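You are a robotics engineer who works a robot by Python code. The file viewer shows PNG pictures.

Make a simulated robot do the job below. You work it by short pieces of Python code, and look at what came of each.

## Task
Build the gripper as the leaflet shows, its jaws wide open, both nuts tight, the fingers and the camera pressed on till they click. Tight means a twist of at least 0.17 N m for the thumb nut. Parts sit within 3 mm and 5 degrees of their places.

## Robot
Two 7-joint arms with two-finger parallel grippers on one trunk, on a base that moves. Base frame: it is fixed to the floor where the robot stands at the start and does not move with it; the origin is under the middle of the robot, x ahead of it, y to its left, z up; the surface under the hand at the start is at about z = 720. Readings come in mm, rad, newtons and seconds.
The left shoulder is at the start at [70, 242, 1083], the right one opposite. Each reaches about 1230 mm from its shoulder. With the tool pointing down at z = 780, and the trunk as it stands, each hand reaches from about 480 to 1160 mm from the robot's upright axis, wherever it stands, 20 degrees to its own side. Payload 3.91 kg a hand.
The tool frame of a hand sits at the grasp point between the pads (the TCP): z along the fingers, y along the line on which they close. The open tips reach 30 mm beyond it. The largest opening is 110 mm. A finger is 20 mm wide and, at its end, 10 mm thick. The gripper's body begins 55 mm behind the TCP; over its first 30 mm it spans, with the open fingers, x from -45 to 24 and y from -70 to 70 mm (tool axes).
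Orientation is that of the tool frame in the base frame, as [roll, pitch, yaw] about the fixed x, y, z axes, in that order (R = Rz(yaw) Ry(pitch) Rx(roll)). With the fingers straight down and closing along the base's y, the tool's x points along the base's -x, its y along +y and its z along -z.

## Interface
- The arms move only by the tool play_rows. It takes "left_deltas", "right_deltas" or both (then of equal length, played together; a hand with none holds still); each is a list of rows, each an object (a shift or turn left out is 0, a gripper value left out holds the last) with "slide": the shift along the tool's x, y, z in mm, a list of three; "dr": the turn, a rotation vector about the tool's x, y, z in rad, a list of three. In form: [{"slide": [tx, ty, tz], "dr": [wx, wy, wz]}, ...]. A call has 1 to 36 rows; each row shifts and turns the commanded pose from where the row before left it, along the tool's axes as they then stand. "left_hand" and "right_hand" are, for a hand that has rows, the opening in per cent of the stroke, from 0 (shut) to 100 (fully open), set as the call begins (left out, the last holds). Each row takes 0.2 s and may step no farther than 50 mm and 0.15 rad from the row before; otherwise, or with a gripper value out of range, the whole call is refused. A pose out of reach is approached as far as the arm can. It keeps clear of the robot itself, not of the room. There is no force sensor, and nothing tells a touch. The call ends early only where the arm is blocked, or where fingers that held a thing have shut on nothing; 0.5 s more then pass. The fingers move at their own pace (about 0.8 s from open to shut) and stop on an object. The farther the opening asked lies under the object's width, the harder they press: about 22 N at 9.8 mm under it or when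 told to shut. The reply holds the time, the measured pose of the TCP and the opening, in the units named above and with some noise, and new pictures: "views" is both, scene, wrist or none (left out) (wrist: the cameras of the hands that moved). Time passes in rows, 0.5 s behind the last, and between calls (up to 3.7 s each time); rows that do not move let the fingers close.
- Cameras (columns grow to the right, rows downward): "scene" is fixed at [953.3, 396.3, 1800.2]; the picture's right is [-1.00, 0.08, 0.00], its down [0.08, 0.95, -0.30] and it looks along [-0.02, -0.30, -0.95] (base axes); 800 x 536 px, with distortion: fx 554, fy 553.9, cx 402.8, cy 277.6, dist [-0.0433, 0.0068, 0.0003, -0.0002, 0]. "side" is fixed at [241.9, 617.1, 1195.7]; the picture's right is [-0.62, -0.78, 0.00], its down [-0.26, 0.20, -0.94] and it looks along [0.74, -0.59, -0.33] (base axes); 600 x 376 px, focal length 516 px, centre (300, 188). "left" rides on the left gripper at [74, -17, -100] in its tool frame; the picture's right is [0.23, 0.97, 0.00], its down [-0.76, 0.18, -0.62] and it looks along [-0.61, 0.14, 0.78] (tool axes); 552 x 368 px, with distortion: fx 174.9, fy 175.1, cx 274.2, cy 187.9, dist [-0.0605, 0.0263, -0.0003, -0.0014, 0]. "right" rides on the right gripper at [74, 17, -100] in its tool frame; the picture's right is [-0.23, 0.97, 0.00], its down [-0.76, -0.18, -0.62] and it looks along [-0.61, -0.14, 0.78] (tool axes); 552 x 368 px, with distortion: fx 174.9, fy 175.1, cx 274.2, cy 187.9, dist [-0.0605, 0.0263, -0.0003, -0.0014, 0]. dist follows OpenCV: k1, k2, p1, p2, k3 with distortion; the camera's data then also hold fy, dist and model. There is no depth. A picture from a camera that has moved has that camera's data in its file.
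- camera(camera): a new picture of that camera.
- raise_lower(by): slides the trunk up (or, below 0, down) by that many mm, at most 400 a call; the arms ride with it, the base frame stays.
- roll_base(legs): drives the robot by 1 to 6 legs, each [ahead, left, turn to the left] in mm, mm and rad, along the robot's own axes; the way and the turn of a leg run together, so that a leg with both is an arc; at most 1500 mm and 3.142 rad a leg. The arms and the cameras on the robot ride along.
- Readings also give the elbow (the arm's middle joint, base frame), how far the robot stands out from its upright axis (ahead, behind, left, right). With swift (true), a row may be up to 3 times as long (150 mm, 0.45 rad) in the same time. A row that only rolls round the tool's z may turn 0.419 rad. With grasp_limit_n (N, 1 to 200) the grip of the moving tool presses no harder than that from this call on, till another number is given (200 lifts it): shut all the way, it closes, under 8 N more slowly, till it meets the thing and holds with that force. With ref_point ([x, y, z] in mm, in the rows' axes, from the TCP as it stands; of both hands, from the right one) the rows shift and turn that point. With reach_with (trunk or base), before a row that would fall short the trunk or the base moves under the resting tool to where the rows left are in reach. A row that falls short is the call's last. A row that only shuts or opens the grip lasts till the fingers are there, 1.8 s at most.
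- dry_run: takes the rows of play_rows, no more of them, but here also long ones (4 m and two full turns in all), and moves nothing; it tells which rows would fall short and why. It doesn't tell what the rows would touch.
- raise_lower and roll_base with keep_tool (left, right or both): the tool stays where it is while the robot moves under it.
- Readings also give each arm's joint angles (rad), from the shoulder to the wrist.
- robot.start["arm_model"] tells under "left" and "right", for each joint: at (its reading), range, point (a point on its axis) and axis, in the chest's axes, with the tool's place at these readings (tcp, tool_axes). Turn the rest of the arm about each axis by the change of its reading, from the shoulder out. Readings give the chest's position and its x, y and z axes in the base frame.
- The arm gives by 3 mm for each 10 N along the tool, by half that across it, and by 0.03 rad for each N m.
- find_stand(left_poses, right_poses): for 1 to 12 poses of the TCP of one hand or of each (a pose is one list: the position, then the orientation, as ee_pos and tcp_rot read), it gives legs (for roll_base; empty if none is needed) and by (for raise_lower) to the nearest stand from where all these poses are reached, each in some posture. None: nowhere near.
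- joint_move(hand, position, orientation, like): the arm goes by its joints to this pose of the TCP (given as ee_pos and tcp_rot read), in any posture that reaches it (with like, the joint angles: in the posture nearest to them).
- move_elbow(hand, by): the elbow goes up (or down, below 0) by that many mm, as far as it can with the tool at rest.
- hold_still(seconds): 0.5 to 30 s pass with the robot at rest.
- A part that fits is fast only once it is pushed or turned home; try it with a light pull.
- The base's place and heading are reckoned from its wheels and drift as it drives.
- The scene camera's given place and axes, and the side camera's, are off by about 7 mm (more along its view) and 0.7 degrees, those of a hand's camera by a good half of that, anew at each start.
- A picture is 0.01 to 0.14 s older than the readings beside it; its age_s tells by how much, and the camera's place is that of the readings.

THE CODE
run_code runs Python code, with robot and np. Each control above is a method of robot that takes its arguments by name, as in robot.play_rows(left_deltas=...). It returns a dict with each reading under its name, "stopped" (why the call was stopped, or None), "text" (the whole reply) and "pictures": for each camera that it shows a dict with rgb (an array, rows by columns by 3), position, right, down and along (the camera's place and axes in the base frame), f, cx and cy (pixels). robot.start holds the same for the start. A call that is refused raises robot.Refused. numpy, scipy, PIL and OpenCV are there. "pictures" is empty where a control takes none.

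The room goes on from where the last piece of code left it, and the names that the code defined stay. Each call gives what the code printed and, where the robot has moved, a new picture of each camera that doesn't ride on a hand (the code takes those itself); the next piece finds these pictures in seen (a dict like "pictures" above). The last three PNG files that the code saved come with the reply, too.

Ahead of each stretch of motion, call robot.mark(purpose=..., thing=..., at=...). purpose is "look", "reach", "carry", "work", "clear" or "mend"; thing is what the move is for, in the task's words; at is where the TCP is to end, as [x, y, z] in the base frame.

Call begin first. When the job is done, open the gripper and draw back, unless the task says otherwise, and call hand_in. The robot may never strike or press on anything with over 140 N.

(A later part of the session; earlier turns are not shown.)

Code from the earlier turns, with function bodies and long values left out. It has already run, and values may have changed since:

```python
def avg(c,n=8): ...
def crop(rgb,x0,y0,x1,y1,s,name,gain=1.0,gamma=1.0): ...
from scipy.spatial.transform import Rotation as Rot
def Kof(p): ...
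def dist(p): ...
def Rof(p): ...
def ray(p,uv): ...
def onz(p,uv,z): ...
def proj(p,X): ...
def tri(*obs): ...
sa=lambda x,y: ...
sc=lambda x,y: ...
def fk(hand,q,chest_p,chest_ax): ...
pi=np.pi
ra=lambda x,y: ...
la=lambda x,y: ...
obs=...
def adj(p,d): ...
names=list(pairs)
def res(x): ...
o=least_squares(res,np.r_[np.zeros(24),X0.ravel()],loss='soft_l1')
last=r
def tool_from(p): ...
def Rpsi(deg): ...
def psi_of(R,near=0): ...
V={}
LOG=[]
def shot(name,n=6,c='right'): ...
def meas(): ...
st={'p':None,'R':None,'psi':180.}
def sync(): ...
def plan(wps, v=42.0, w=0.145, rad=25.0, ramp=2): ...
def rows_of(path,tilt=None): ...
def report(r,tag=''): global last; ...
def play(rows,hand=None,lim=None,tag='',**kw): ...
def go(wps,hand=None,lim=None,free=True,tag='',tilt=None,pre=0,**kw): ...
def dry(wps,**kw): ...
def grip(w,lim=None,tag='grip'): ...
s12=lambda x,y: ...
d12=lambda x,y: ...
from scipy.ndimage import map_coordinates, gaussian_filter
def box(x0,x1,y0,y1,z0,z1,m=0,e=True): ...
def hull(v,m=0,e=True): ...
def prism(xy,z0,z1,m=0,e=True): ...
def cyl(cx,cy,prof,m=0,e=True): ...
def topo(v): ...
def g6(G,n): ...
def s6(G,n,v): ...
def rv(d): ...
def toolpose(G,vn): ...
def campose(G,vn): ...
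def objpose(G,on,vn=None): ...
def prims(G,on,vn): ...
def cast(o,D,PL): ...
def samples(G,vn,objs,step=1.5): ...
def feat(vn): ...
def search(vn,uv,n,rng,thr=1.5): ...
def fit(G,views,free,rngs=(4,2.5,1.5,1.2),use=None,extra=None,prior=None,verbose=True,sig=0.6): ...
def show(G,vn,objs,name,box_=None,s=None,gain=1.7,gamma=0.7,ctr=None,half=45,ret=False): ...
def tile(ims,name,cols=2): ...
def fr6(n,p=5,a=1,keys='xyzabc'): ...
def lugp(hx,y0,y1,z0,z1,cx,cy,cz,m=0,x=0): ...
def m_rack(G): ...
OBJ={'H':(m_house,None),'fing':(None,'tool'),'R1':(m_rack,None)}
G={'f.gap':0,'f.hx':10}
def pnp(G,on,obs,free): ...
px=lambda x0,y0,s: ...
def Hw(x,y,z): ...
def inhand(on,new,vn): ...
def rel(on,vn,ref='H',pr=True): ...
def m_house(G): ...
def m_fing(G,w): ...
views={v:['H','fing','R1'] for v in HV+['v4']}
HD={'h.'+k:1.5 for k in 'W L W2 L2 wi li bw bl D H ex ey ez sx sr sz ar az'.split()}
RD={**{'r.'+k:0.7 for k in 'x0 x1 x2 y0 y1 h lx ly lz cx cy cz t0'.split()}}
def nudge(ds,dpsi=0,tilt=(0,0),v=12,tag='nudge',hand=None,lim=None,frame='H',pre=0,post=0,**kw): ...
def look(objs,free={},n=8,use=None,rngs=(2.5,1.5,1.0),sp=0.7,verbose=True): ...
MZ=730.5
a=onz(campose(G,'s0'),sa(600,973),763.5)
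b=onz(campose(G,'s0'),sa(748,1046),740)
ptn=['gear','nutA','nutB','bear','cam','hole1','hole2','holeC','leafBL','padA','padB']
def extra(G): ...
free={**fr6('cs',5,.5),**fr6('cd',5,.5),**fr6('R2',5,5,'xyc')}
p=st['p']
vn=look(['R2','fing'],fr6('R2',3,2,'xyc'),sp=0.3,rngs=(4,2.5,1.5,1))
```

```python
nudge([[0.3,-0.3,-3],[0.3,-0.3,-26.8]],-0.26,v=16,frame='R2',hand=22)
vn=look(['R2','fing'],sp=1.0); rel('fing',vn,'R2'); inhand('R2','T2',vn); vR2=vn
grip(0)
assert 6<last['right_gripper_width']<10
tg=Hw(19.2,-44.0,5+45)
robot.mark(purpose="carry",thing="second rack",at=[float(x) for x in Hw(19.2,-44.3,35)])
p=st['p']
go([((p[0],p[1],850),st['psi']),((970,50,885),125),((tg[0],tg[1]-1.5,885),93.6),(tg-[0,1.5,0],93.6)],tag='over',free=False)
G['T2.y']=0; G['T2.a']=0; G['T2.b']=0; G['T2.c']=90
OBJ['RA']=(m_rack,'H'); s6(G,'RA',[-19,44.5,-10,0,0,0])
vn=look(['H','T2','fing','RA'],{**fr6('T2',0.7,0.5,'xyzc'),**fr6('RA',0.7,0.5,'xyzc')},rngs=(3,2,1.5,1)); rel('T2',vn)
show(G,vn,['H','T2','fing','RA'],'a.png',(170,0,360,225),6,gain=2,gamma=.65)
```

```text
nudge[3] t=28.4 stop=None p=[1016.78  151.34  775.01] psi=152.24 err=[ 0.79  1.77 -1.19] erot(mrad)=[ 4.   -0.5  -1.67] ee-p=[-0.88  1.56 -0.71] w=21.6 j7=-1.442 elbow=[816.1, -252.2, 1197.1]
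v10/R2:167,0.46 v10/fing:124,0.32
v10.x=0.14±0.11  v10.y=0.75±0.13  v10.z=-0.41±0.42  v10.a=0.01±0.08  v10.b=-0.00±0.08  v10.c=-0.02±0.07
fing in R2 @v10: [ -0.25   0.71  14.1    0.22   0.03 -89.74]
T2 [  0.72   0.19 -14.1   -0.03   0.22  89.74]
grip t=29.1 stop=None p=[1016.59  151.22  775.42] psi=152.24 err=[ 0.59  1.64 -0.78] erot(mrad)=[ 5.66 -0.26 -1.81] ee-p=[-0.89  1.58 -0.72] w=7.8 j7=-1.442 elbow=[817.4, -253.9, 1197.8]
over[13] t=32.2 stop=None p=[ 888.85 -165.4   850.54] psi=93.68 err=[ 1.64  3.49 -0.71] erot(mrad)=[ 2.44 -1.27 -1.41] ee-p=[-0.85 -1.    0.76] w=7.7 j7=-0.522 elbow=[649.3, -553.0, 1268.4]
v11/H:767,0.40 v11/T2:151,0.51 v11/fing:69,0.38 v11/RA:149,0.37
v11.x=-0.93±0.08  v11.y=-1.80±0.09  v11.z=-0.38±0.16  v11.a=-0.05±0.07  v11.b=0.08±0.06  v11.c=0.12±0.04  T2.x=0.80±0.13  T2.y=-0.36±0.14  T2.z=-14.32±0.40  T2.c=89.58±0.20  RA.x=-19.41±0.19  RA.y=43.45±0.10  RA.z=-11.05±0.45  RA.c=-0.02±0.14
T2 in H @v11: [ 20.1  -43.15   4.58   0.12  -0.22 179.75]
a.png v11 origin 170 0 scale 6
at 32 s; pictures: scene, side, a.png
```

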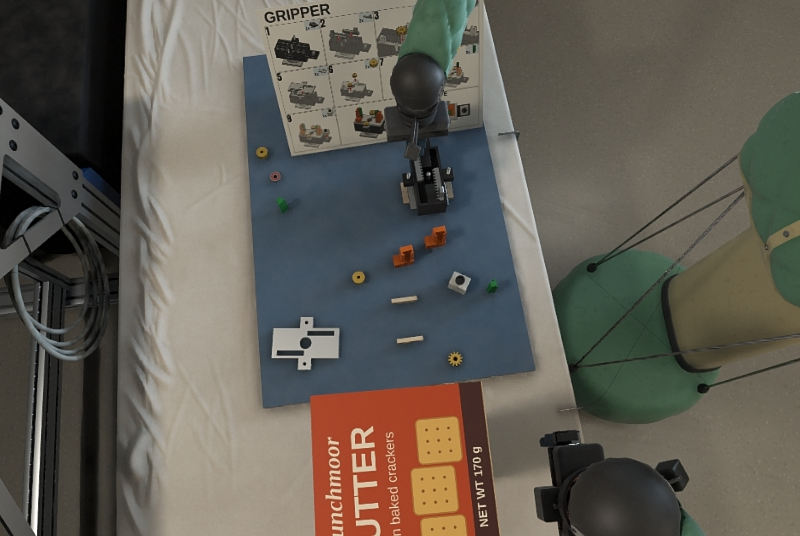

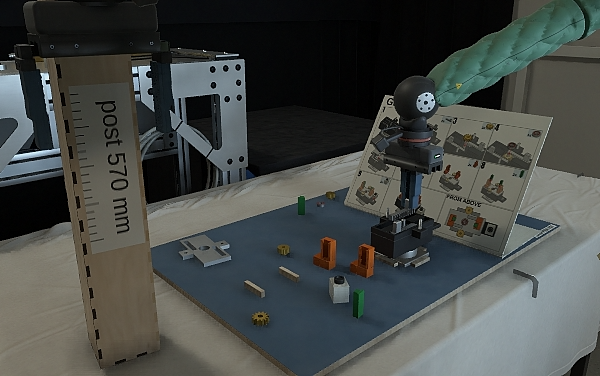

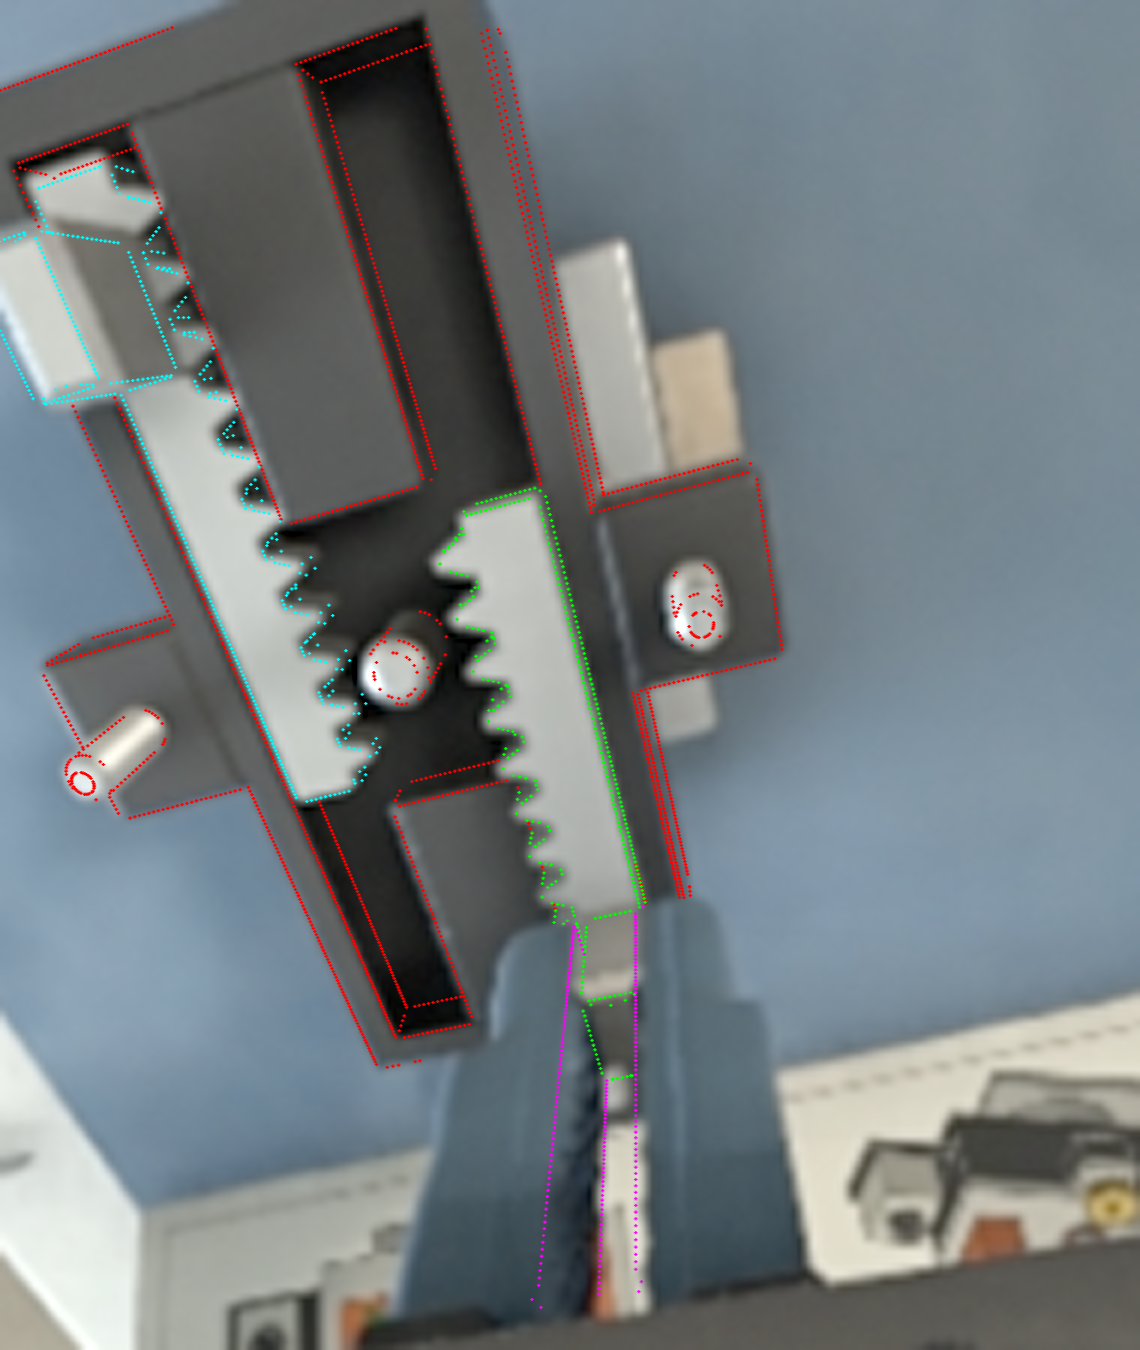

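```python
views.update({'v7':['H','fing','T'],'v8':['H','fing','T'],'v9':['R2','fing','H'],'v10':['R2','fing'],'v11':['H','T2','fing','RA']})
G['r.cx']=0.8; G['r.cy']=1.5; G['r.cz']=2; G['r.ly']=7; G['r.y1']=13.5; G['h.bz']=-0.5
def full(G,views,more={},verbose=2,rngs=(2,1.5,1.0)):
    free={**fr6('H',10,3,'xyzc'),**fr6('he',3,0.4),'f.gap':0.5,'f.hx':0.5,**more}; pri={}
    for v in views:
        if V[v]['f']<200: free.update(fr6(v,0.7,0.07)); pri.update(fr6(v,0,0))
    fit(G,views,free,prior=pri,rngs=rngs,verbose=verbose)
more={**HD,'h.bz':1,**RD,'r.tb':.5,'r.tt':.3,**fr6('R1',3,3,'xyzc'),**fr6('R2',3,3,'xyzc'),**fr6('RA',1,1,'xyzc'),**fr6('T',1,1,'xyz'),**fr6('T2',1,1,'xyzc')}
GG={}
for gam in (1.0,2.0):
    def feat(vn):
        q=V[vn]
        if q.get('gam')!=gam: q['gam']=gam; q['ft']=np.stack([gaussian_filter(50/gam*(q['f32'][...,k]/50)**gam,0.5) for k in range(3)])
        return q['ft']
    GG[gam]=dict(G); full(GG[gam],views,more); G_=G; G=GG[gam]; rel('T2','v11'); rel('T','v8'); G=G_
```

```text
v0/H:343,0.30 v0/fing:185,0.27 v0/R1:82,0.45 v1/H:401,0.31 v1/fing:143,0.28 v1/R1:106,0.40 v2/H:932,0.29 v2/fing:152,0.34 v2/R1:120,0.34 v2b/H:948,0.29 v2b/fing:150,0.33 v2b/R1:112,0.31 v3/H:1201,0.30 v3/fing:106,0.30 v3/R1:138,0.31 v4/H:1127,0.24 v4/fing:103,0.34 v4/R1:136,0.28 v5/H:1111,0.24 v5/fing:85,0.43 v5/T:48,0.33 v6/H:378,0.36 v6/fing:76,0.44 v6/T:52,0.35 v7/H:342,0.32 v7/fing:80,0.43 v7/T:52,0.34 v8/H:327,0.33 v8/fing:84,0.45 v8/T:41,0.35 v9/R2:183,0.48 v9/fing:124,0.29 v9/H:206,0.40 v10/R2:201,0.40 v10/fing:124,0.27 v11/H:825,0.39 v11/T2:167,0.43 v11/fing:73,0.39 v11/RA:264,0.23
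H.x=865.62±0.22  H.y=-124.28±0.27  H.z=801.28±0.34  H.c=3.66±0.06  he.x=-0.58±0.11  he.y=1.77±0.09  he.z=-1.86±0.21  he.a=0.14±0.04  he.b=-0.33±0.04  he.c=0.04±0.04  f.gap=0.56±0.03  f.hx=9.62±0.04  h.W=29.00±0.05  h.L=63.42±0.10  h.W2=28.44±0.07  h.L2=63.01±0.10  h.wi=23.74±0.04  h.li=58.28±0.09  h.bw=9.91±0.03  h.bl=18.96±0.05  h.D=10.38±0.06  h.H=48.14±0.10  h.ex=50.42±0.09  h.ey=11.33±0.04  h.ez=15.28±0.08  h.sx=40.10±0.07  h.sr=3.04±0.03  h.sz=20.54±0.07  h.ar=4.08±0.03  h.az=7.68±0.04  h.bz=-0.67±0.02  r.x0=-4.36±0.07  r.x1=4.95±0.08  r.x2=8.94±0.10  r.y0=-58.86±0.13  r.y1=13.25±0.09  r.h=9.47±0.23  r.lx=4.48±0.06  r.ly=6.97±0.05  r.lz=31.50±0.25  r.cx=1.17±0.09  r.cy=1.45±0.08  r.cz=2.56±0.20  r.t0=8.35±0.07  r.tb=2.16±0.10  r.tt=0.67±0.10  R1.x=735.19±0.24  R1.y=-108.10±0.28  R1.z=731.08±0.51  R1.c=3.91±0.14  R2.x=1015.82±0.40  R2.y=152.11±0.45  R2.z=730.86±0.61  R2.c=-117.02±0.15  RA.x=-18.71±0.16  RA.y=43.61±0.08  RA.z=-10.39±0.41  RA.c=-0.01±0.13  T.x=-0.86±0.35  T.y=0.35±0.14  T.z=-14.15±0.70  T2.x=1.48±0.18  T2.y=-0.24±0.15  T2.z=-14.05±0.46  T2.c=89.90±0.20
T2 in H @v11: [ 19.89 -42.58   4.55   0.1   -0.22 179.92]
T in H @v8: [-18.87  43.9   -9.38   0.04  -0.08   0.22]
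v0/H:340,0.32 v0/fing:182,0.28 v0/R1:78,0.46 v1/H:361,0.31 v1/fing:156,0.34 v1/R1:109,0.42 v2/H:821,0.28 v2/fing:136,0.38 v2/R1:124,0.36 v2b/H:809,0.26 v2b/fing:136,0.38 v2b/R1:115,0.30 v3/H:1002,0.27 v3/fing:89,0.25 v3/R1:141,0.33 v4/H:856,0.29 v4/fing:92,0.36 v4/R1:133,0.28 v5/H:848,0.29 v5/fing:72,0.41 v5/T:42,0.30 v6/H:315,0.32 v6/fing:60,0.40 v6/T:45,0.26 v7/H:286,0.28 v7/fing:64,0.43 v7/T:46,0.27 v8/H:272,0.30 v8/fing:65,0.39 v8/T:37,0.28 v9/R2:181,0.46 v9/fing:127,0.27 v9/H:172,0.33 v10/R2:191,0.41 v10/fing:122,0.32 v11/H:757,0.35 v11/T2:154,0.41 v11/fing:63,0.42 v11/RA:258,0.27
H.x=865.55±0.22  H.y=-124.33±0.27  H.z=801.31±0.35  H.c=3.61±0.06  he.x=-0.74±0.11  he.y=1.86±0.09  he.z=-1.96±0.22  he.a=0.18±0.04  he.b=-0.40±0.04  he.c=0.03±0.05  f.gap=0.51±0.03  f.hx=9.89±0.05  h.W=29.17±0.06  h.L=63.44±0.10  h.W2=28.50±0.07  h.L2=63.17±0.10  h.wi=23.95±0.05  h.li=58.47±0.09  h.bw=9.71±0.03  h.bl=19.37±0.09  h.D=10.51±0.14  h.H=48.35±0.11  h.ex=50.59±0.09  h.ey=11.54±0.04  h.ez=15.39±0.11  h.sx=40.12±0.07  h.sr=2.84±0.02  h.sz=20.61±0.08  h.ar=3.74±0.03  h.az=7.59±0.05  h.bz=-0.74±0.04  r.x0=-4.13±0.07  r.x1=4.73±0.08  r.x2=8.65±0.11  r.y0=-58.64±0.13  r.y1=13.10±0.09  r.h=9.53±0.26  r.lx=4.42±0.07  r.ly=6.99±0.05  r.lz=31.50±0.28  r.cx=1.15±0.09  r.cy=1.43±0.08  r.cz=2.37±0.21  r.t0=8.35±0.07  r.tb=2.00±0.11  r.tt=0.59±0.11  R1.x=735.01±0.24  R1.y=-108.03±0.28  R1.z=731.16±0.53  R1.c=3.98±0.14  R2.x=1015.81±0.40  R2.y=151.81±0.45  R2.z=730.66±0.64  R2.c=-117.15±0.16  RA.x=-18.85±0.17  RA.y=43.58±0.09  RA.z=-10.76±0.45  RA.c=0.01±0.15  T.x=-0.98±0.36  T.y=0.37±0.15  T.z=-14.39±0.71  T2.x=1.43±0.18  T2.y=-0.20±0.16  T2.z=-14.13±0.48  T2.c=89.92±0.21
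T2 in H @v11: [ 19.85 -42.62   4.19   0.11  -0.23 179.98]
T in H @v8: [-18.79  43.76  -9.66   0.03  -0.09   0.29]
at 32 s; pictures: none, as the robot has not moved
```

```python
gam=1.2; G=GG[1.0]; full(G,views,more,verbose=False,rngs=(1.5,1)); e=rel('T2','v11')
nudge([19.1-e[0],-43.6-e[1],-3.2],0.0)
vn=look(['H','T2','fing','RA'],sp=1.2); e=rel('T2',vn)
if abs(e[0]-19.1)<0.6:
    d=[(19.1-e[0])*0.8,-43.6-e[1]]
    nudge([[*d,-0.7],[*d,-10.6-e[2]]],0.0,v=5)
    vn=look(['H','T2','fing','RA'],{'T2.x':1,'T2.z':1,'T2.a':2},sp=1.2); e=rel('T2',vn)
show(G,vn,['H','T2','fing','RA'],'a.png',(150,0,360,225),4,gain=2,gamma=.65)
```

```text
T2 in H @v11: [ 19.83 -42.5    4.68   0.09  -0.23 179.98]
nudge[1] t=32.7 stop=None p=[ 886.97 -167.24  848.  ] psi=93.81 err=[ 0.42  2.79 -0.04] erot(mrad)=[ 3.04 -3.36 -3.62] ee-p=[-1.07  0.24  1.4 ] w=7.7 j7=-0.522 elbow=[648.1, -551.4, 1268.8]
v12/H:868,0.37 v12/T2:149,0.32 v12/fing:72,0.37 v12/RA:319,0.24
v12.x=-0.62±0.07  v12.y=-0.62±0.07  v12.z=0.18±0.11  v12.a=0.02±0.06  v12.b=0.08±0.06  v12.c=-0.05±0.03
T2 in H @v12: [  17.89  -43.4     3.05    0.17   -0.25 -179.92]
a.png v12 origin 150 0 scale 4
at 33 s; pictures: scene, side, a.png
```

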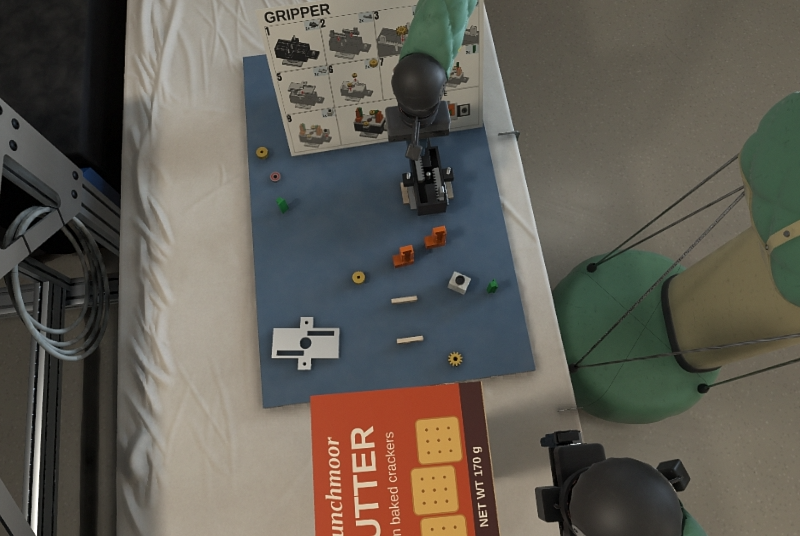

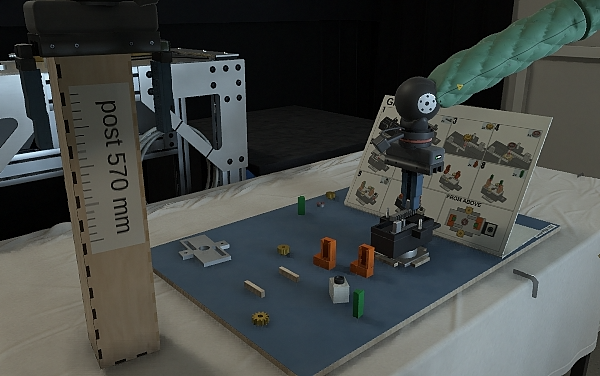

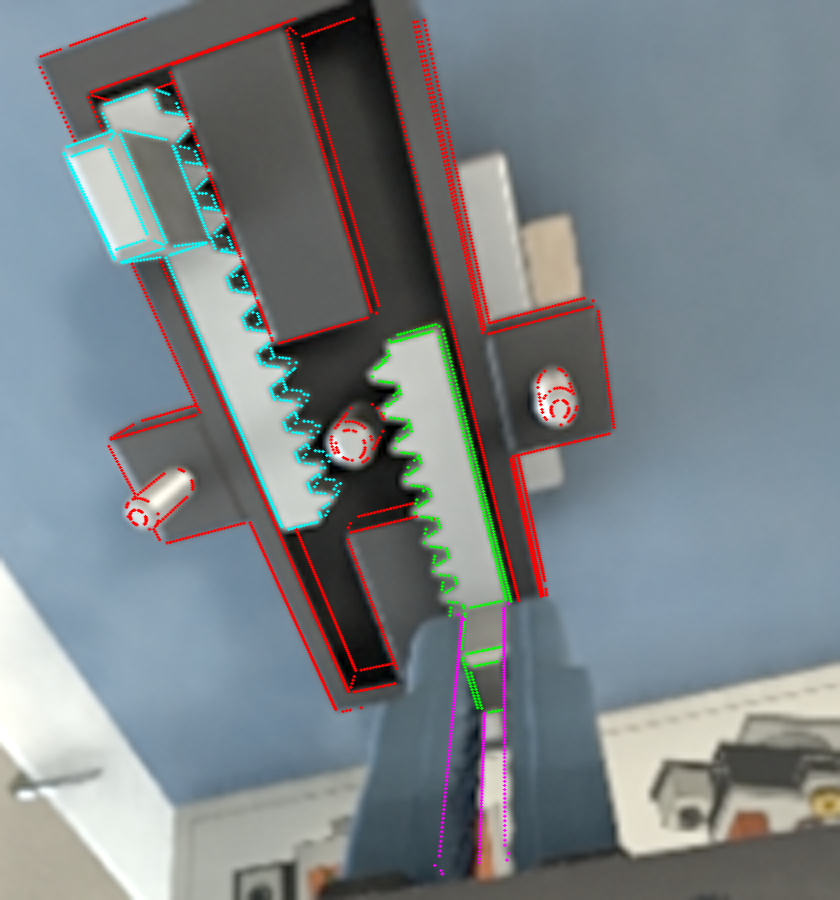

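```python
vn=look(['H','T2','fing','RA'],sp=1.2); e=rel('T2',vn); print(V[vn]['tool'][0],V['v12']['tool'][0])
for l in LOG: print(l[0],l[5]['time_s'],l[5]['chest position'],l[5]['chest axes'][2],l[5]['robot x, y, heading'],l[5]['trunk travel left (down, up)'],l[5]['left_ee_pos'])
```

```text
v13/H:862,0.37 v13/T2:149,0.32 v13/fing:71,0.38 v13/RA:318,0.23
v13.x=-0.62±0.07  v13.y=-0.62±0.07  v13.z=0.17±0.11  v13.a=0.02±0.06  v13.b=0.08±0.06  v13.c=-0.05±0.03
T2 in H @v13: [  17.89  -43.4     3.04    0.17   -0.25 -179.92]
[ 886.97 -167.24  848.  ] [ 886.97 -167.24  848.  ]
v1[8] 11.6 [229.7, 101.4, 1282.5] [0.0067, 0.0007, 1.0] [222.3, 100.2, 0.003] [-728.0, 212.0] [771.9, 458.4, 1103.4]
v2[8] 13.7 [229.5, 101.5, 1282.1] [0.0065, 0.0008, 1.0] [222.3, 100.2, 0.003] [-728.0, 212.0] [771.5, 458.6, 1103.5]
elbow 16.4 [231.2, 102.8, 1281.5] [0.0074, 0.0014, 1.0] [222.3, 100.2, 0.003] [-728.0, 212.0] [771.0, 457.8, 1103.0]
v3[4] 17.5 [230.7, 101.8, 1282.9] [0.0074, 0.0009, 1.0] [222.3, 100.2, 0.003] [-728.0, 212.0] [770.8, 457.4, 1103.2]
down[4] 18.9 [230.9, 102.4, 1283.3] [0.0073, 0.0011, 1.0] [222.3, 100.2, 0.003] [-728.0, 212.0] [770.7, 457.5, 1103.1]
grip 19.7 [231.0, 102.4, 1283.3] [0.0074, 0.0011, 1.0] [222.3, 100.2, 0.003] [-728.0, 212.0] [770.9, 457.5, 1103.1]
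over[9] 21.9 [232.2, 102.3, 1285.9] [0.0081, 0.0012, 1.0] [222.3, 100.2, 0.003] [-728.0, 212.0] [770.9, 457.3, 1103.2]
nudge[1] 22.6 [232.3, 102.6, 1285.9] [0.0082, 0.0014, 1.0] [222.3, 100.2, 0.003] [-728.0, 212.0] [771.1, 457.5, 1103.0]
nudge[4] 23.9 [231.7, 102.1, 1280.8] [0.0072, 0.0013, 1.0] [222.3, 100.2, 0.003] [-728.0, 212.0] [770.6, 457.5, 1103.0]
open 24.4 [232.4, 102.8, 1282.1] [0.0083, 0.0014, 1.0] [222.3, 100.2, 0.003] [-728.0, 212.0] [771.3, 457.6, 1102.8]
toR2[12] 27.3 [234.1, 105.1, 1282.5] [0.0092, 0.0032, 1.0] [222.3, 100.2, 0.003] [-728.0, 212.0] [770.7, 457.5, 1103.2]
nudge[3] 28.4 [234.0, 105.4, 1282.5] [0.0091, 0.0034, 1.0] [222.3, 100.2, 0.003] [-728.0, 212.0] [770.7, 457.6, 1103.2]
grip 29.1 [234.0, 105.3, 1282.5] [0.0091, 0.0034, 1.0] [222.3, 100.2, 0.003] [-728.0, 212.0] [770.8, 457.6, 1103.1]
over[13] 32.2 [232.7, 101.7, 1282.3] [0.0084, 0.0009, 1.0] [222.3, 100.2, 0.003] [-728.0, 212.0] [771.0, 458.1, 1103.4]
nudge[1] 32.7 [232.2, 101.4, 1282.3] [0.008, 0.0008, 1.0] [222.3, 100.2, 0.003] [-728.0, 212.0] [770.6, 458.1, 1103.7]
at 33 s; pictures: none, as the robot has not moved
```

```python
nudge([0.9,-0.3,-2.0],0.0,v=1.2,post=1)
vn=look(['H','T2','fing','RA'],sp=1.2,verbose=False); e=rel('T2',vn)
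if abs(e[0]-19.1)<0.5:
    d=[(19.1-e[0])*0.7,(-43.6-e[1])*0.7]
    nudge([[*d,-0.7],[*d,-10.6-e[2]]],0.0,v=3,post=1)
    vn=look(['H','T2','fing','RA'],{'T2.x':1,'T2.z':1,'T2.a':2},sp=1.2); e=rel('T2',vn)
show(G,vn,['H','T2','fing','RA'],'a.png',(150,0,360,225),4,gain=2,gamma=.65)
```

```text
nudge[3] t=33.6 stop=None p=[ 887.82 -169.22  845.22] psi=93.77 err=[ 0.35  1.05 -0.83] erot(mrad)=[ 3.01 -2.25 -3.04] ee-p=[-0.82  1.72  0.88] w=7.7 j7=-0.525 elbow=[651.0, -551.3, 1267.2]
T2 in H @v14: [  19.58  -44.4     0.61    0.1    -0.28 -179.91]
nudge[5] t=35.0 stop=None p=[ 888.25 -167.76  836.51] psi=93.80 err=[1.15 1.97 1.67] erot(mrad)=[ 2.19 -3.64 -3.48] ee-p=[-1.25  1.56 -1.91] w=7.7 j7=-0.522 elbow=[652.0, -548.0, 1262.3]
v15/H:937,0.40 v15/T2:93,0.27 v15/fing:71,0.42 v15/RA:342,0.26
v15.x=-0.47±0.06  v15.y=0.10±0.05  v15.z=-1.76±0.10  v15.a=0.06±0.06  v15.b=0.11±0.06  v15.c=-0.01±0.03  T2.x=1.59±0.16  T2.z=-13.60±0.41  T2.a=0.13±0.62
T2 in H @v15: [  19.33  -43.28  -10.24    0.27   -0.24 -179.89]
a.png v15 origin 150 0 scale 4
at 35 s; pictures: scene, side, a.png
```

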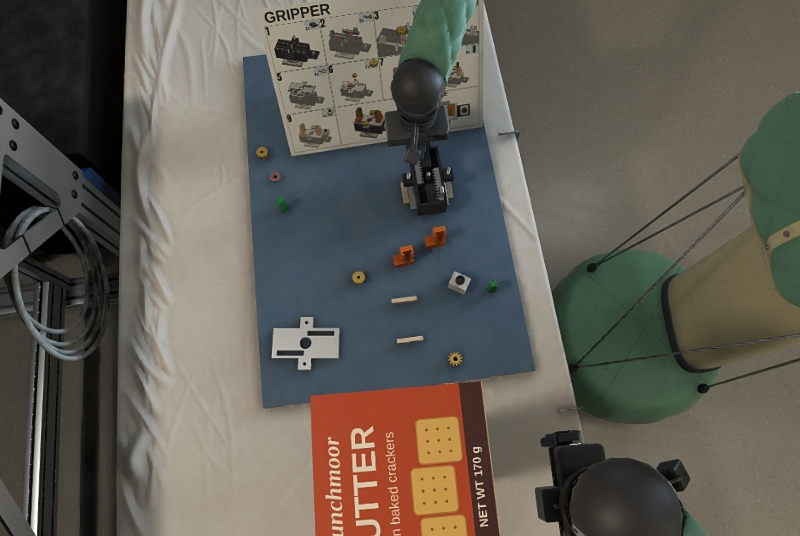

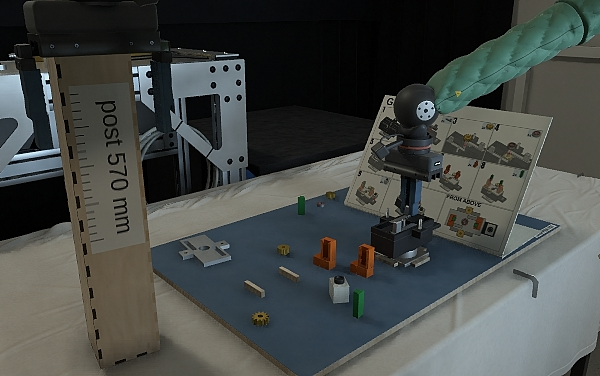

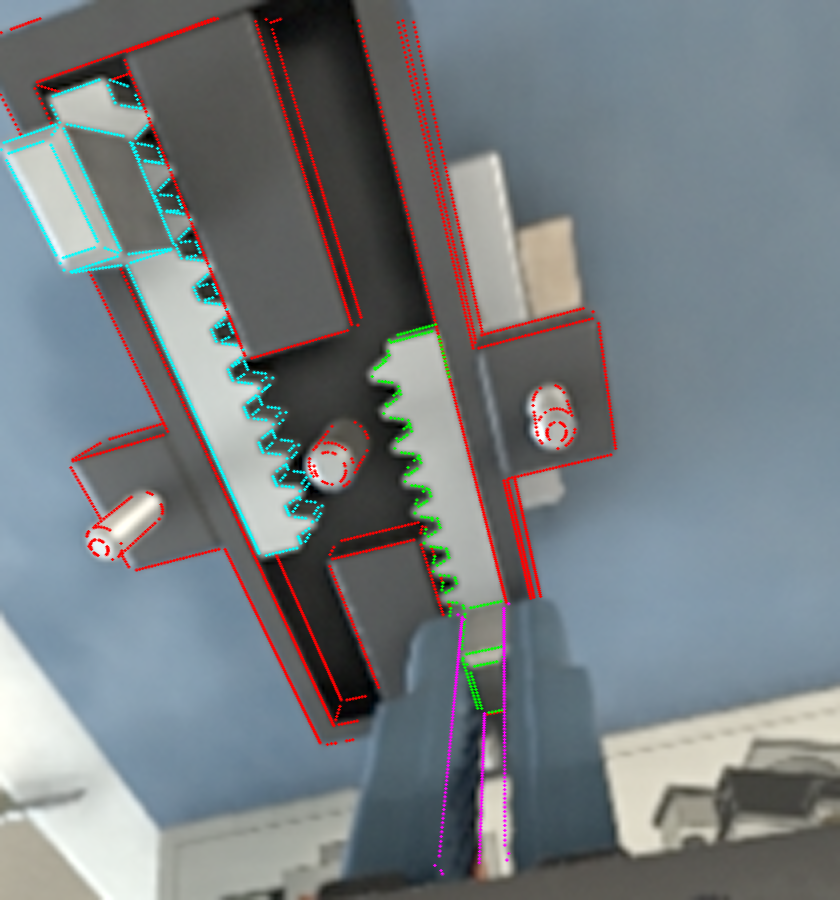

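```python
OBJ['RB']=(m_rack,'H'); s6(G,'RB',[19.3,-43.3,-10.4,0,0,180])
def m_gear(G):
    g=lambda k:G['g.'+k]; P_=[cyl(0,0,[(g('r0'),0),(g('r0'),g('h'))]),cyl(0,0,[(g('rb'),g('h')-1),(g('rb'),g('h')+.02)],1)]
    for i in range(12):
        R=rv([0,0,30*i])[:2,:2]; P_.append(prism([R@q for q in[(g('r0')-.5,-g('tb')),(g('r0')-.5,g('tb')),(g('r1'),g('tt')),(g('r1'),-g('tt'))]],0,g('h')))
    return P_
G.update({'g.'+k:v for k,v in dict(r0=9.5,r1=14,h=9.5,rb=4.4,tb=1.9,tt=0.6).items()})
OBJ['GE']=(m_gear,None); s6(G,'GE',[842.7,233.3,MZ,0,0,0])
def phase(vn,on,r=12.3,n=12,h=9.5):
    p,R=objpose(G,on,vn); a=np.linspace(0,2*pi,240,endpoint=False); uv=proj(campose(G,vn),p+np.c_[r*np.cos(a),r*np.sin(a),a*0+h]@R.T)
    I=map_coordinates(V[vn]['f32'][...,0],uv[:,::-1].T,order=3); z=(I*np.exp(1j*n*a)).mean(); return np.degrees(np.angle(z))/n,abs(z)
print(phase('s0','GE')); G['GE.c']=phase('s0','GE')[0]
fit(G,{'s0':['GE']},fr6('GE',2,5,'xyc'),rngs=(1.5,1))
# true pose minus commanded pose, as seen so far
st['p']=st['p']+[0.5,1.8,0]; st['R']=st['R']@Rot.from_rotvec([0.0028,-0.0025,-0.0015]).as_matrix(); st['psi']=psi_of(st['R'],st['psi'])
ps_=G['GE.c']+15; ps_+=30*np.round((165-ps_)/30); print(ps_)
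robot.mark(purpose="clear",thing="second rack",at=[888,-168,890])
grip(22,tag='open')
robot.mark(purpose="reach",thing="pinion",at=[G['GE.x'],G['GE.y'],766])
p=st['p']
go([((p[0],p[1],895),st['psi']),((G['GE.x'],G['GE.y'],850),ps_),((G['GE.x'],G['GE.y'],782),ps_)],hand=42,tag='toGear',free=False)
vn=look(['GE','fing'],fr6('GE',3,5,'xyc'),sp=0.3,rngs=(4,2.5,1.5,1)); rel('fing',vn,'GE'); print(phase(vn,'GE'))
tile([show(G,vn,o_,'',ctr='GE',half=35,s=11,ret=True,gain=1.3) for o_ in (['GE','fing'],[])],'a.png')
```

```text
(np.float64(5.616692398860269), np.float64(20.1479886295544))
s0/GE:74,0.30
GE.x=842.67±0.23  GE.y=232.76±0.22  GE.c=5.75±1.15
170.75153260076348
open t=35.8 stop=None p=[ 888.13 -167.24  836.21] psi=93.78 err=[0.53 0.69 1.38] erot(mrad)=[ 0.31 -0.97 -1.63] ee-p=[-1.23  1.54 -1.91] w=21.7 j7=-0.522 elbow=[652.4, -545.8, 1262.2]
toGear[15] t=39.4 stop=None p=[843.34 230.87 782.65] psi=170.67 err=[ 0.67 -1.9   0.65] erot(mrad)=[-0.71 -2.15  1.43] ee-p=[-1.34  0.63 -0.55] w=42.0 j7=-1.342 elbow=[824.7, -215.7, 1211.0]
v16/GE:106,0.31 v16/fing:171,0.38
v16.x=-0.00±0.30  v16.y=-0.00±0.30  v16.z=-0.03±0.29  v16.a=0.00±0.08  v16.b=0.00±0.08  v16.c=-0.00±0.08  GE.x=842.76±0.35  GE.y=233.08±0.32  GE.c=5.87±0.49
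fing in GE @v16: [  0.42  -2.26  22.11  -0.04   0.12 164.8 ]
(np.float64(-0.022814178195765946), np.float64(22.396527510946235))
at 39 s; pictures: scene, side, a.png
```

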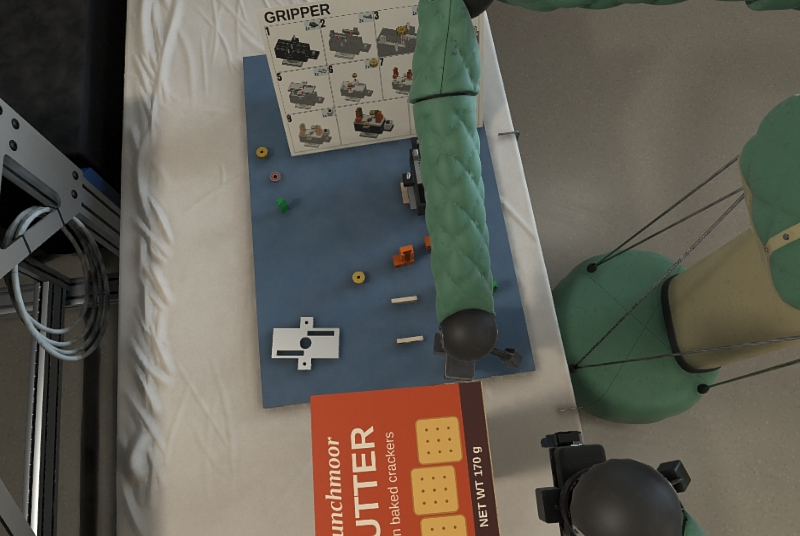

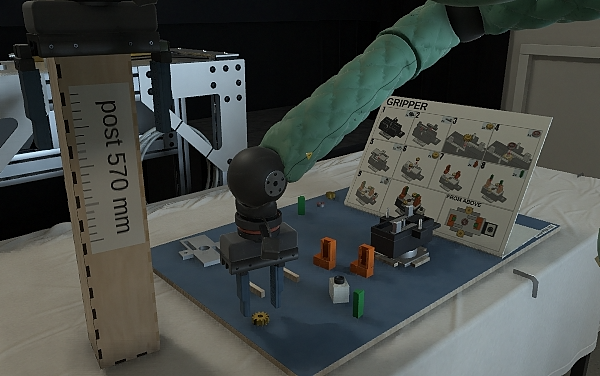

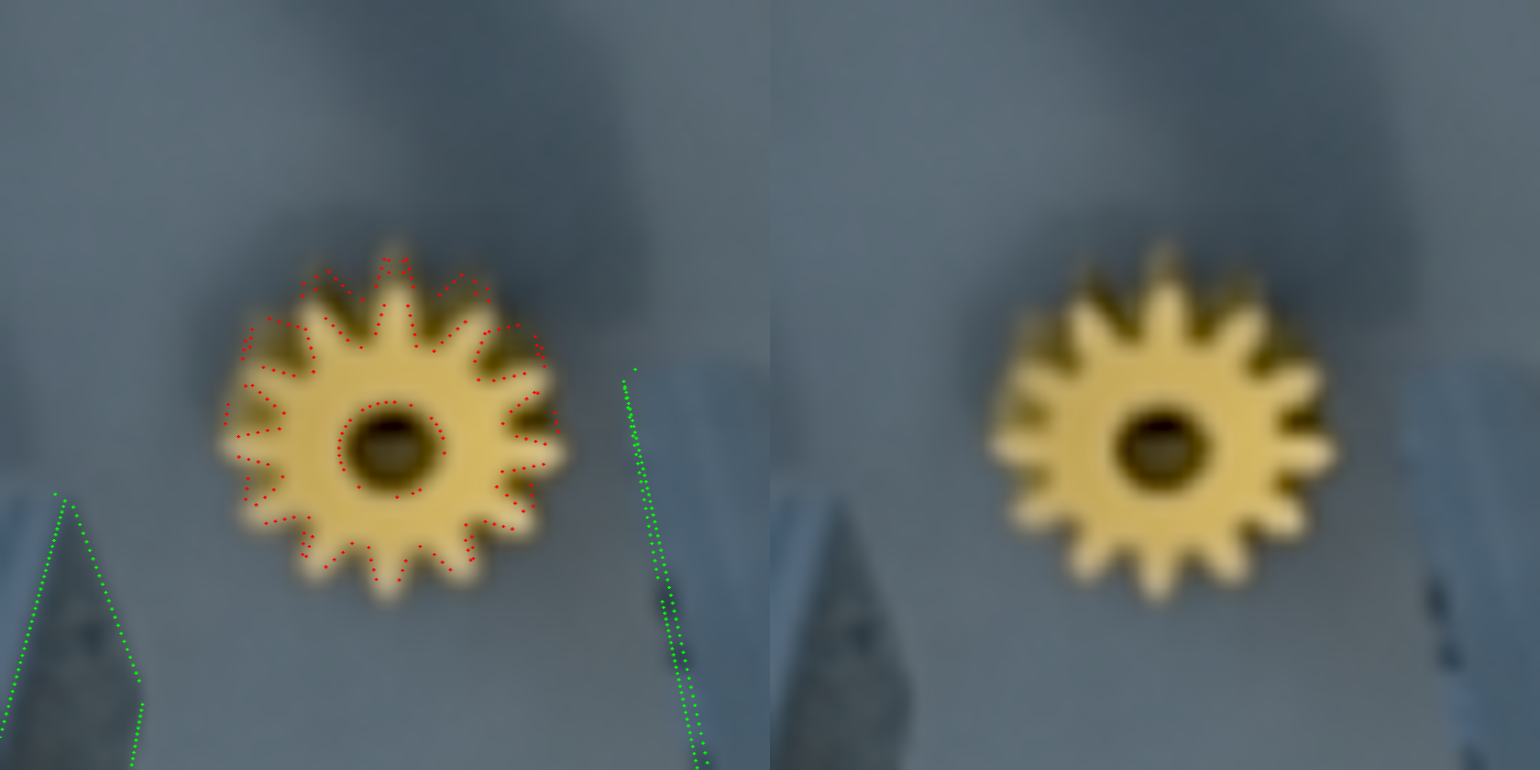

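```python
MZ=730.9; G['GE.z']=MZ
nudge([[-0.4,2.2,-3],[-0.4,2.2,-16.8]],0.2,v=10,frame='GE',hand=38,post=1)
vn=look(['GE','fing'],sp=1.0); shot('d17',6,'side'); V['d17']['with']=vn
fit(G,{'v16':['GE','fing'],vn:['GE','fing'],'d17':['GE','fing'],'d0':['GE'],'s0':['GE']},{**fr6('v16',0.8,.07),**fr6(vn,0.8,.07),**fr6('GE',1,2,'xyc'),'GE.z':.4,'g.h':1,'g.rb':.5,'g.tb':.3,'g.r1':.2},rngs=(1.5,1))
rel('fing',vn,'GE')
tile([show(G,vn,['GE','fing'],'',ctr='GE',half=35,s=11,ret=True,gain=1.3),show(G,'d17',['GE','fing'],'',ctr='GE',half=25,s=15,ret=True)],'a.png')
```

```text
nudge[3] t=40.3 stop=None p=[843.36 233.25 765.77] psi=170.74 err=[ 1.31 -1.67  0.57] erot(mrad)=[-0.4  -1.    3.61] ee-p=[-1.86  0.05  0.23] w=37.8 j7=-1.344 elbow=[823.2, -210.3, 1199.7]
v17/GE:124,0.35 v17/fing:168,0.41
v17.x=0.99±0.37  v17.y=-0.27±0.19  v17.z=0.22±0.69  v17.a=0.00±0.08  v17.b=-0.00±0.08  v17.c=-0.00±0.08
v16/GE:96,0.26 v16/fing:171,0.38 v17/GE:112,0.30 v17/fing:168,0.41 d17/GE:85,0.33 d17/fing:77,0.31 d0/GE:87,0.34 s0/GE:68,0.30
v16.x=0.42±0.34  v16.y=0.20±0.20  v16.z=-0.07±0.67  v16.a=0.00±0.07  v16.b=0.00±0.07  v16.c=-0.00±0.07  v17.x=1.38±0.30  v17.y=0.03±0.19  v17.z=-0.01±0.53  v17.a=-0.00±0.07  v17.b=0.00±0.07  v17.c=-0.01±0.07  GE.x=842.96±0.18  GE.y=233.39±0.13  GE.c=5.81±0.28  GE.z=730.85±0.28  g.h=9.62±0.29  g.rb=4.01±0.08  g.tb=2.05±0.11  g.r1=14.03±0.11
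fing in GE @v17: [  1.78  -0.29   4.91  -0.02   0.06 164.93]
at 40 s; pictures: scene, side, a.png
```

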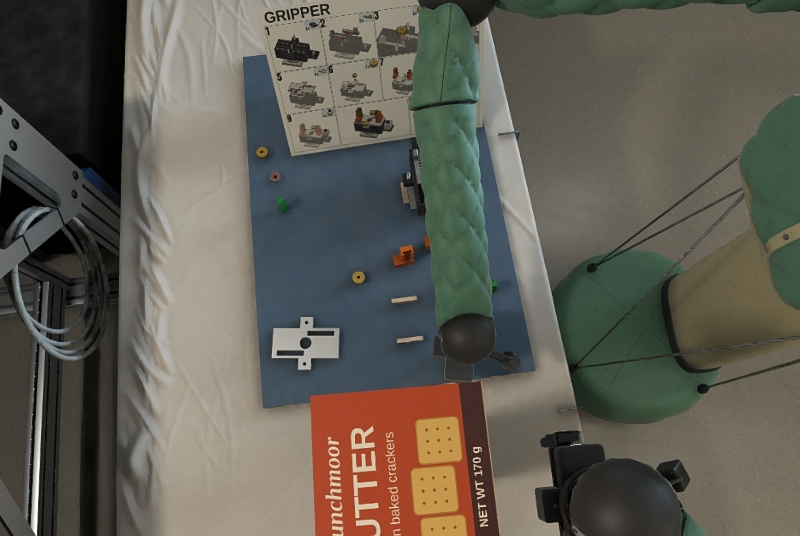

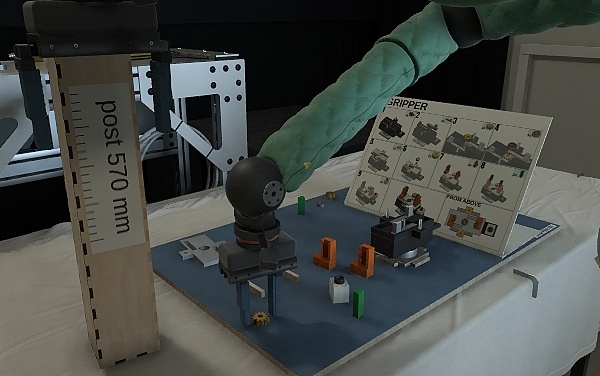

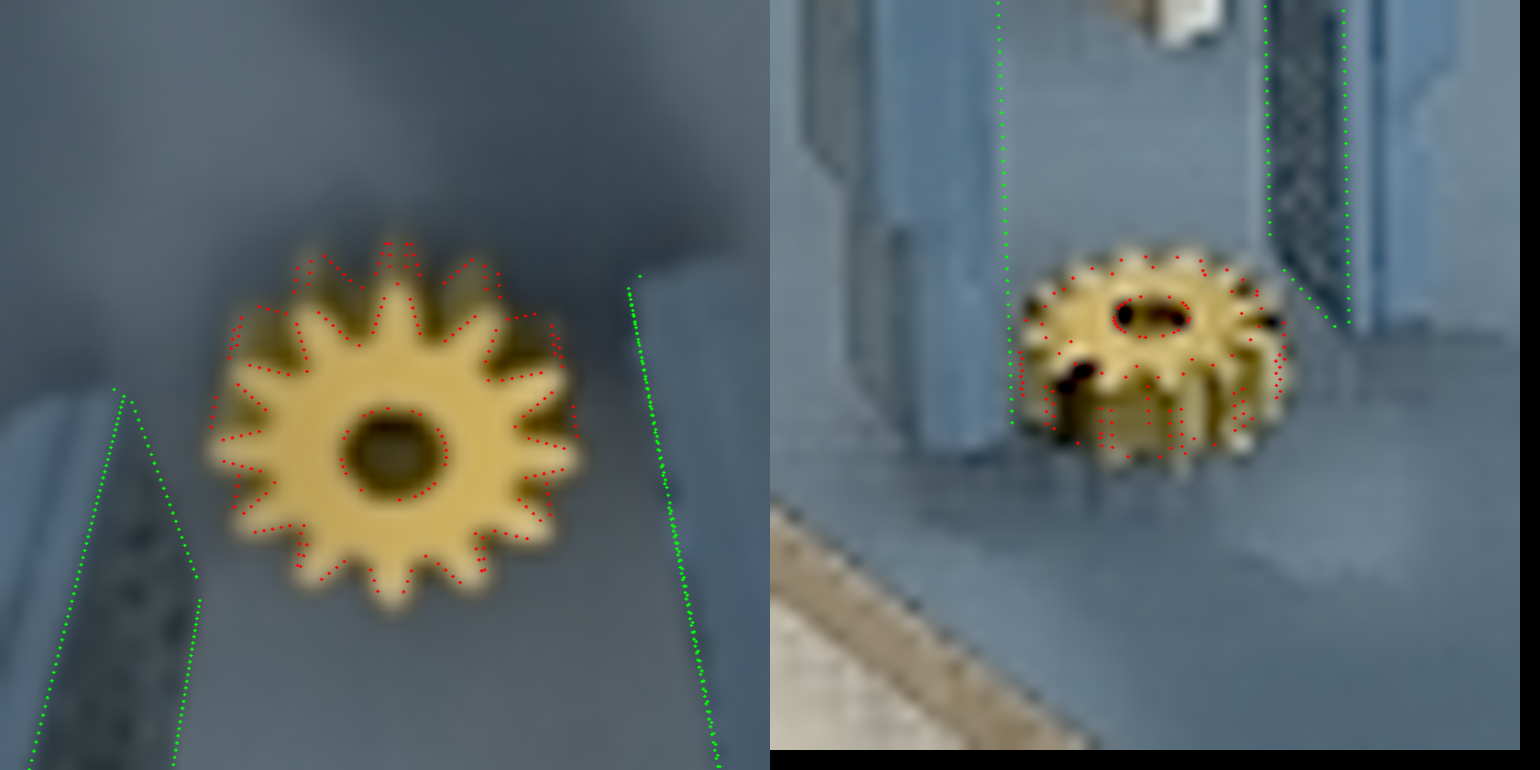

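```python
inhand('GE','TG',vn); G['TG.y']=0
grip(0); assert 24<last['right_gripper_width']<29
def tcp_for(on,xyz,c):
    """TCP and psi that put held thing `on` at xyz, yaw c in the housing's frame"""
    d=g6(G,on); ps=G['H.c']+c-d[5]; return Hw(*xyz)-rv([0,0,ps])@d[:3]+[0,0,30],ps
tg,ps_=tcp_for('TG',(0,0,12),7.6); ps_=ps_%360; print(tg,ps_)
robot.mark(purpose="carry",thing="pinion",at=[float(x) for x in tg-[0,0,17]])
p=st['p']
go([((p[0],p[1],845),st['psi']),((850,60,882),ps_),((tg[0],tg[1],882),ps_),(tg,ps_)],tag='over',free=False,ramp=3)
vn=look(['H','TG','fing','RA','RB'],{**fr6('TG',0.7,1,'xyc'),'TG.z':.3,**fr6('RA',0.7,0.5,'xy'),**fr6('RB',0.7,0.5,'xy')},rngs=(3,2,1.5,1),sp=1.2); rel('TG',vn)
show(G,vn,['H','TG','fing','RA','RB'],'a.png',(180,80,380,225),7,gain=2,gamma=.65)
```

```text
TG [   1.8     0.18   -4.91   -0.01    0.06 -164.93]
grip t=41.1 stop=None p=[843.24 234.5  767.26] psi=170.63 err=[ 1.19 -0.41  2.06] erot(mrad)=[-0.12  0.56  5.62] ee-p=[-0.54  0.3   0.04] w=26.0 j7=-1.344 elbow=[821.9, -210.4, 1197.9]
[ 867.45 -124.35  848.29] 176.2039334839477
over[15] t=44.6 stop=None p=[ 868.14 -122.9   848.79] psi=175.93 err=[0.69 1.46 0.5 ] erot(mrad)=[-2.39 -4.41  4.71] ee-p=[ 0.26  0.3  -1.09] w=25.9 j7=-1.833 elbow=[678.9, -520.1, 1292.1]
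v18/H:656,0.35 v18/TG:101,0.35 v18/fing:121,0.28 v18/RA:164,0.29 v18/RB:9,0.11
v18.x=-0.25±0.08  v18.y=-0.68±0.08  v18.z=-0.45±0.13  v18.a=0.05±0.07  v18.b=-0.05±0.07  v18.c=0.02±0.04  TG.x=1.10±0.18  TG.y=-0.18±0.10  TG.c=-164.89±0.38  TG.z=-4.85±0.28  RA.x=-18.27±0.07  RA.y=43.50±0.09  RB.x=19.51±0.26  RB.y=-43.42±0.50
TG in H @v18: [ 1.41  0.93 12.11  0.11 -0.28  7.38]
a.png v18 origin 180 80 scale 7
at 45 s; pictures: scene, side, a.png
```

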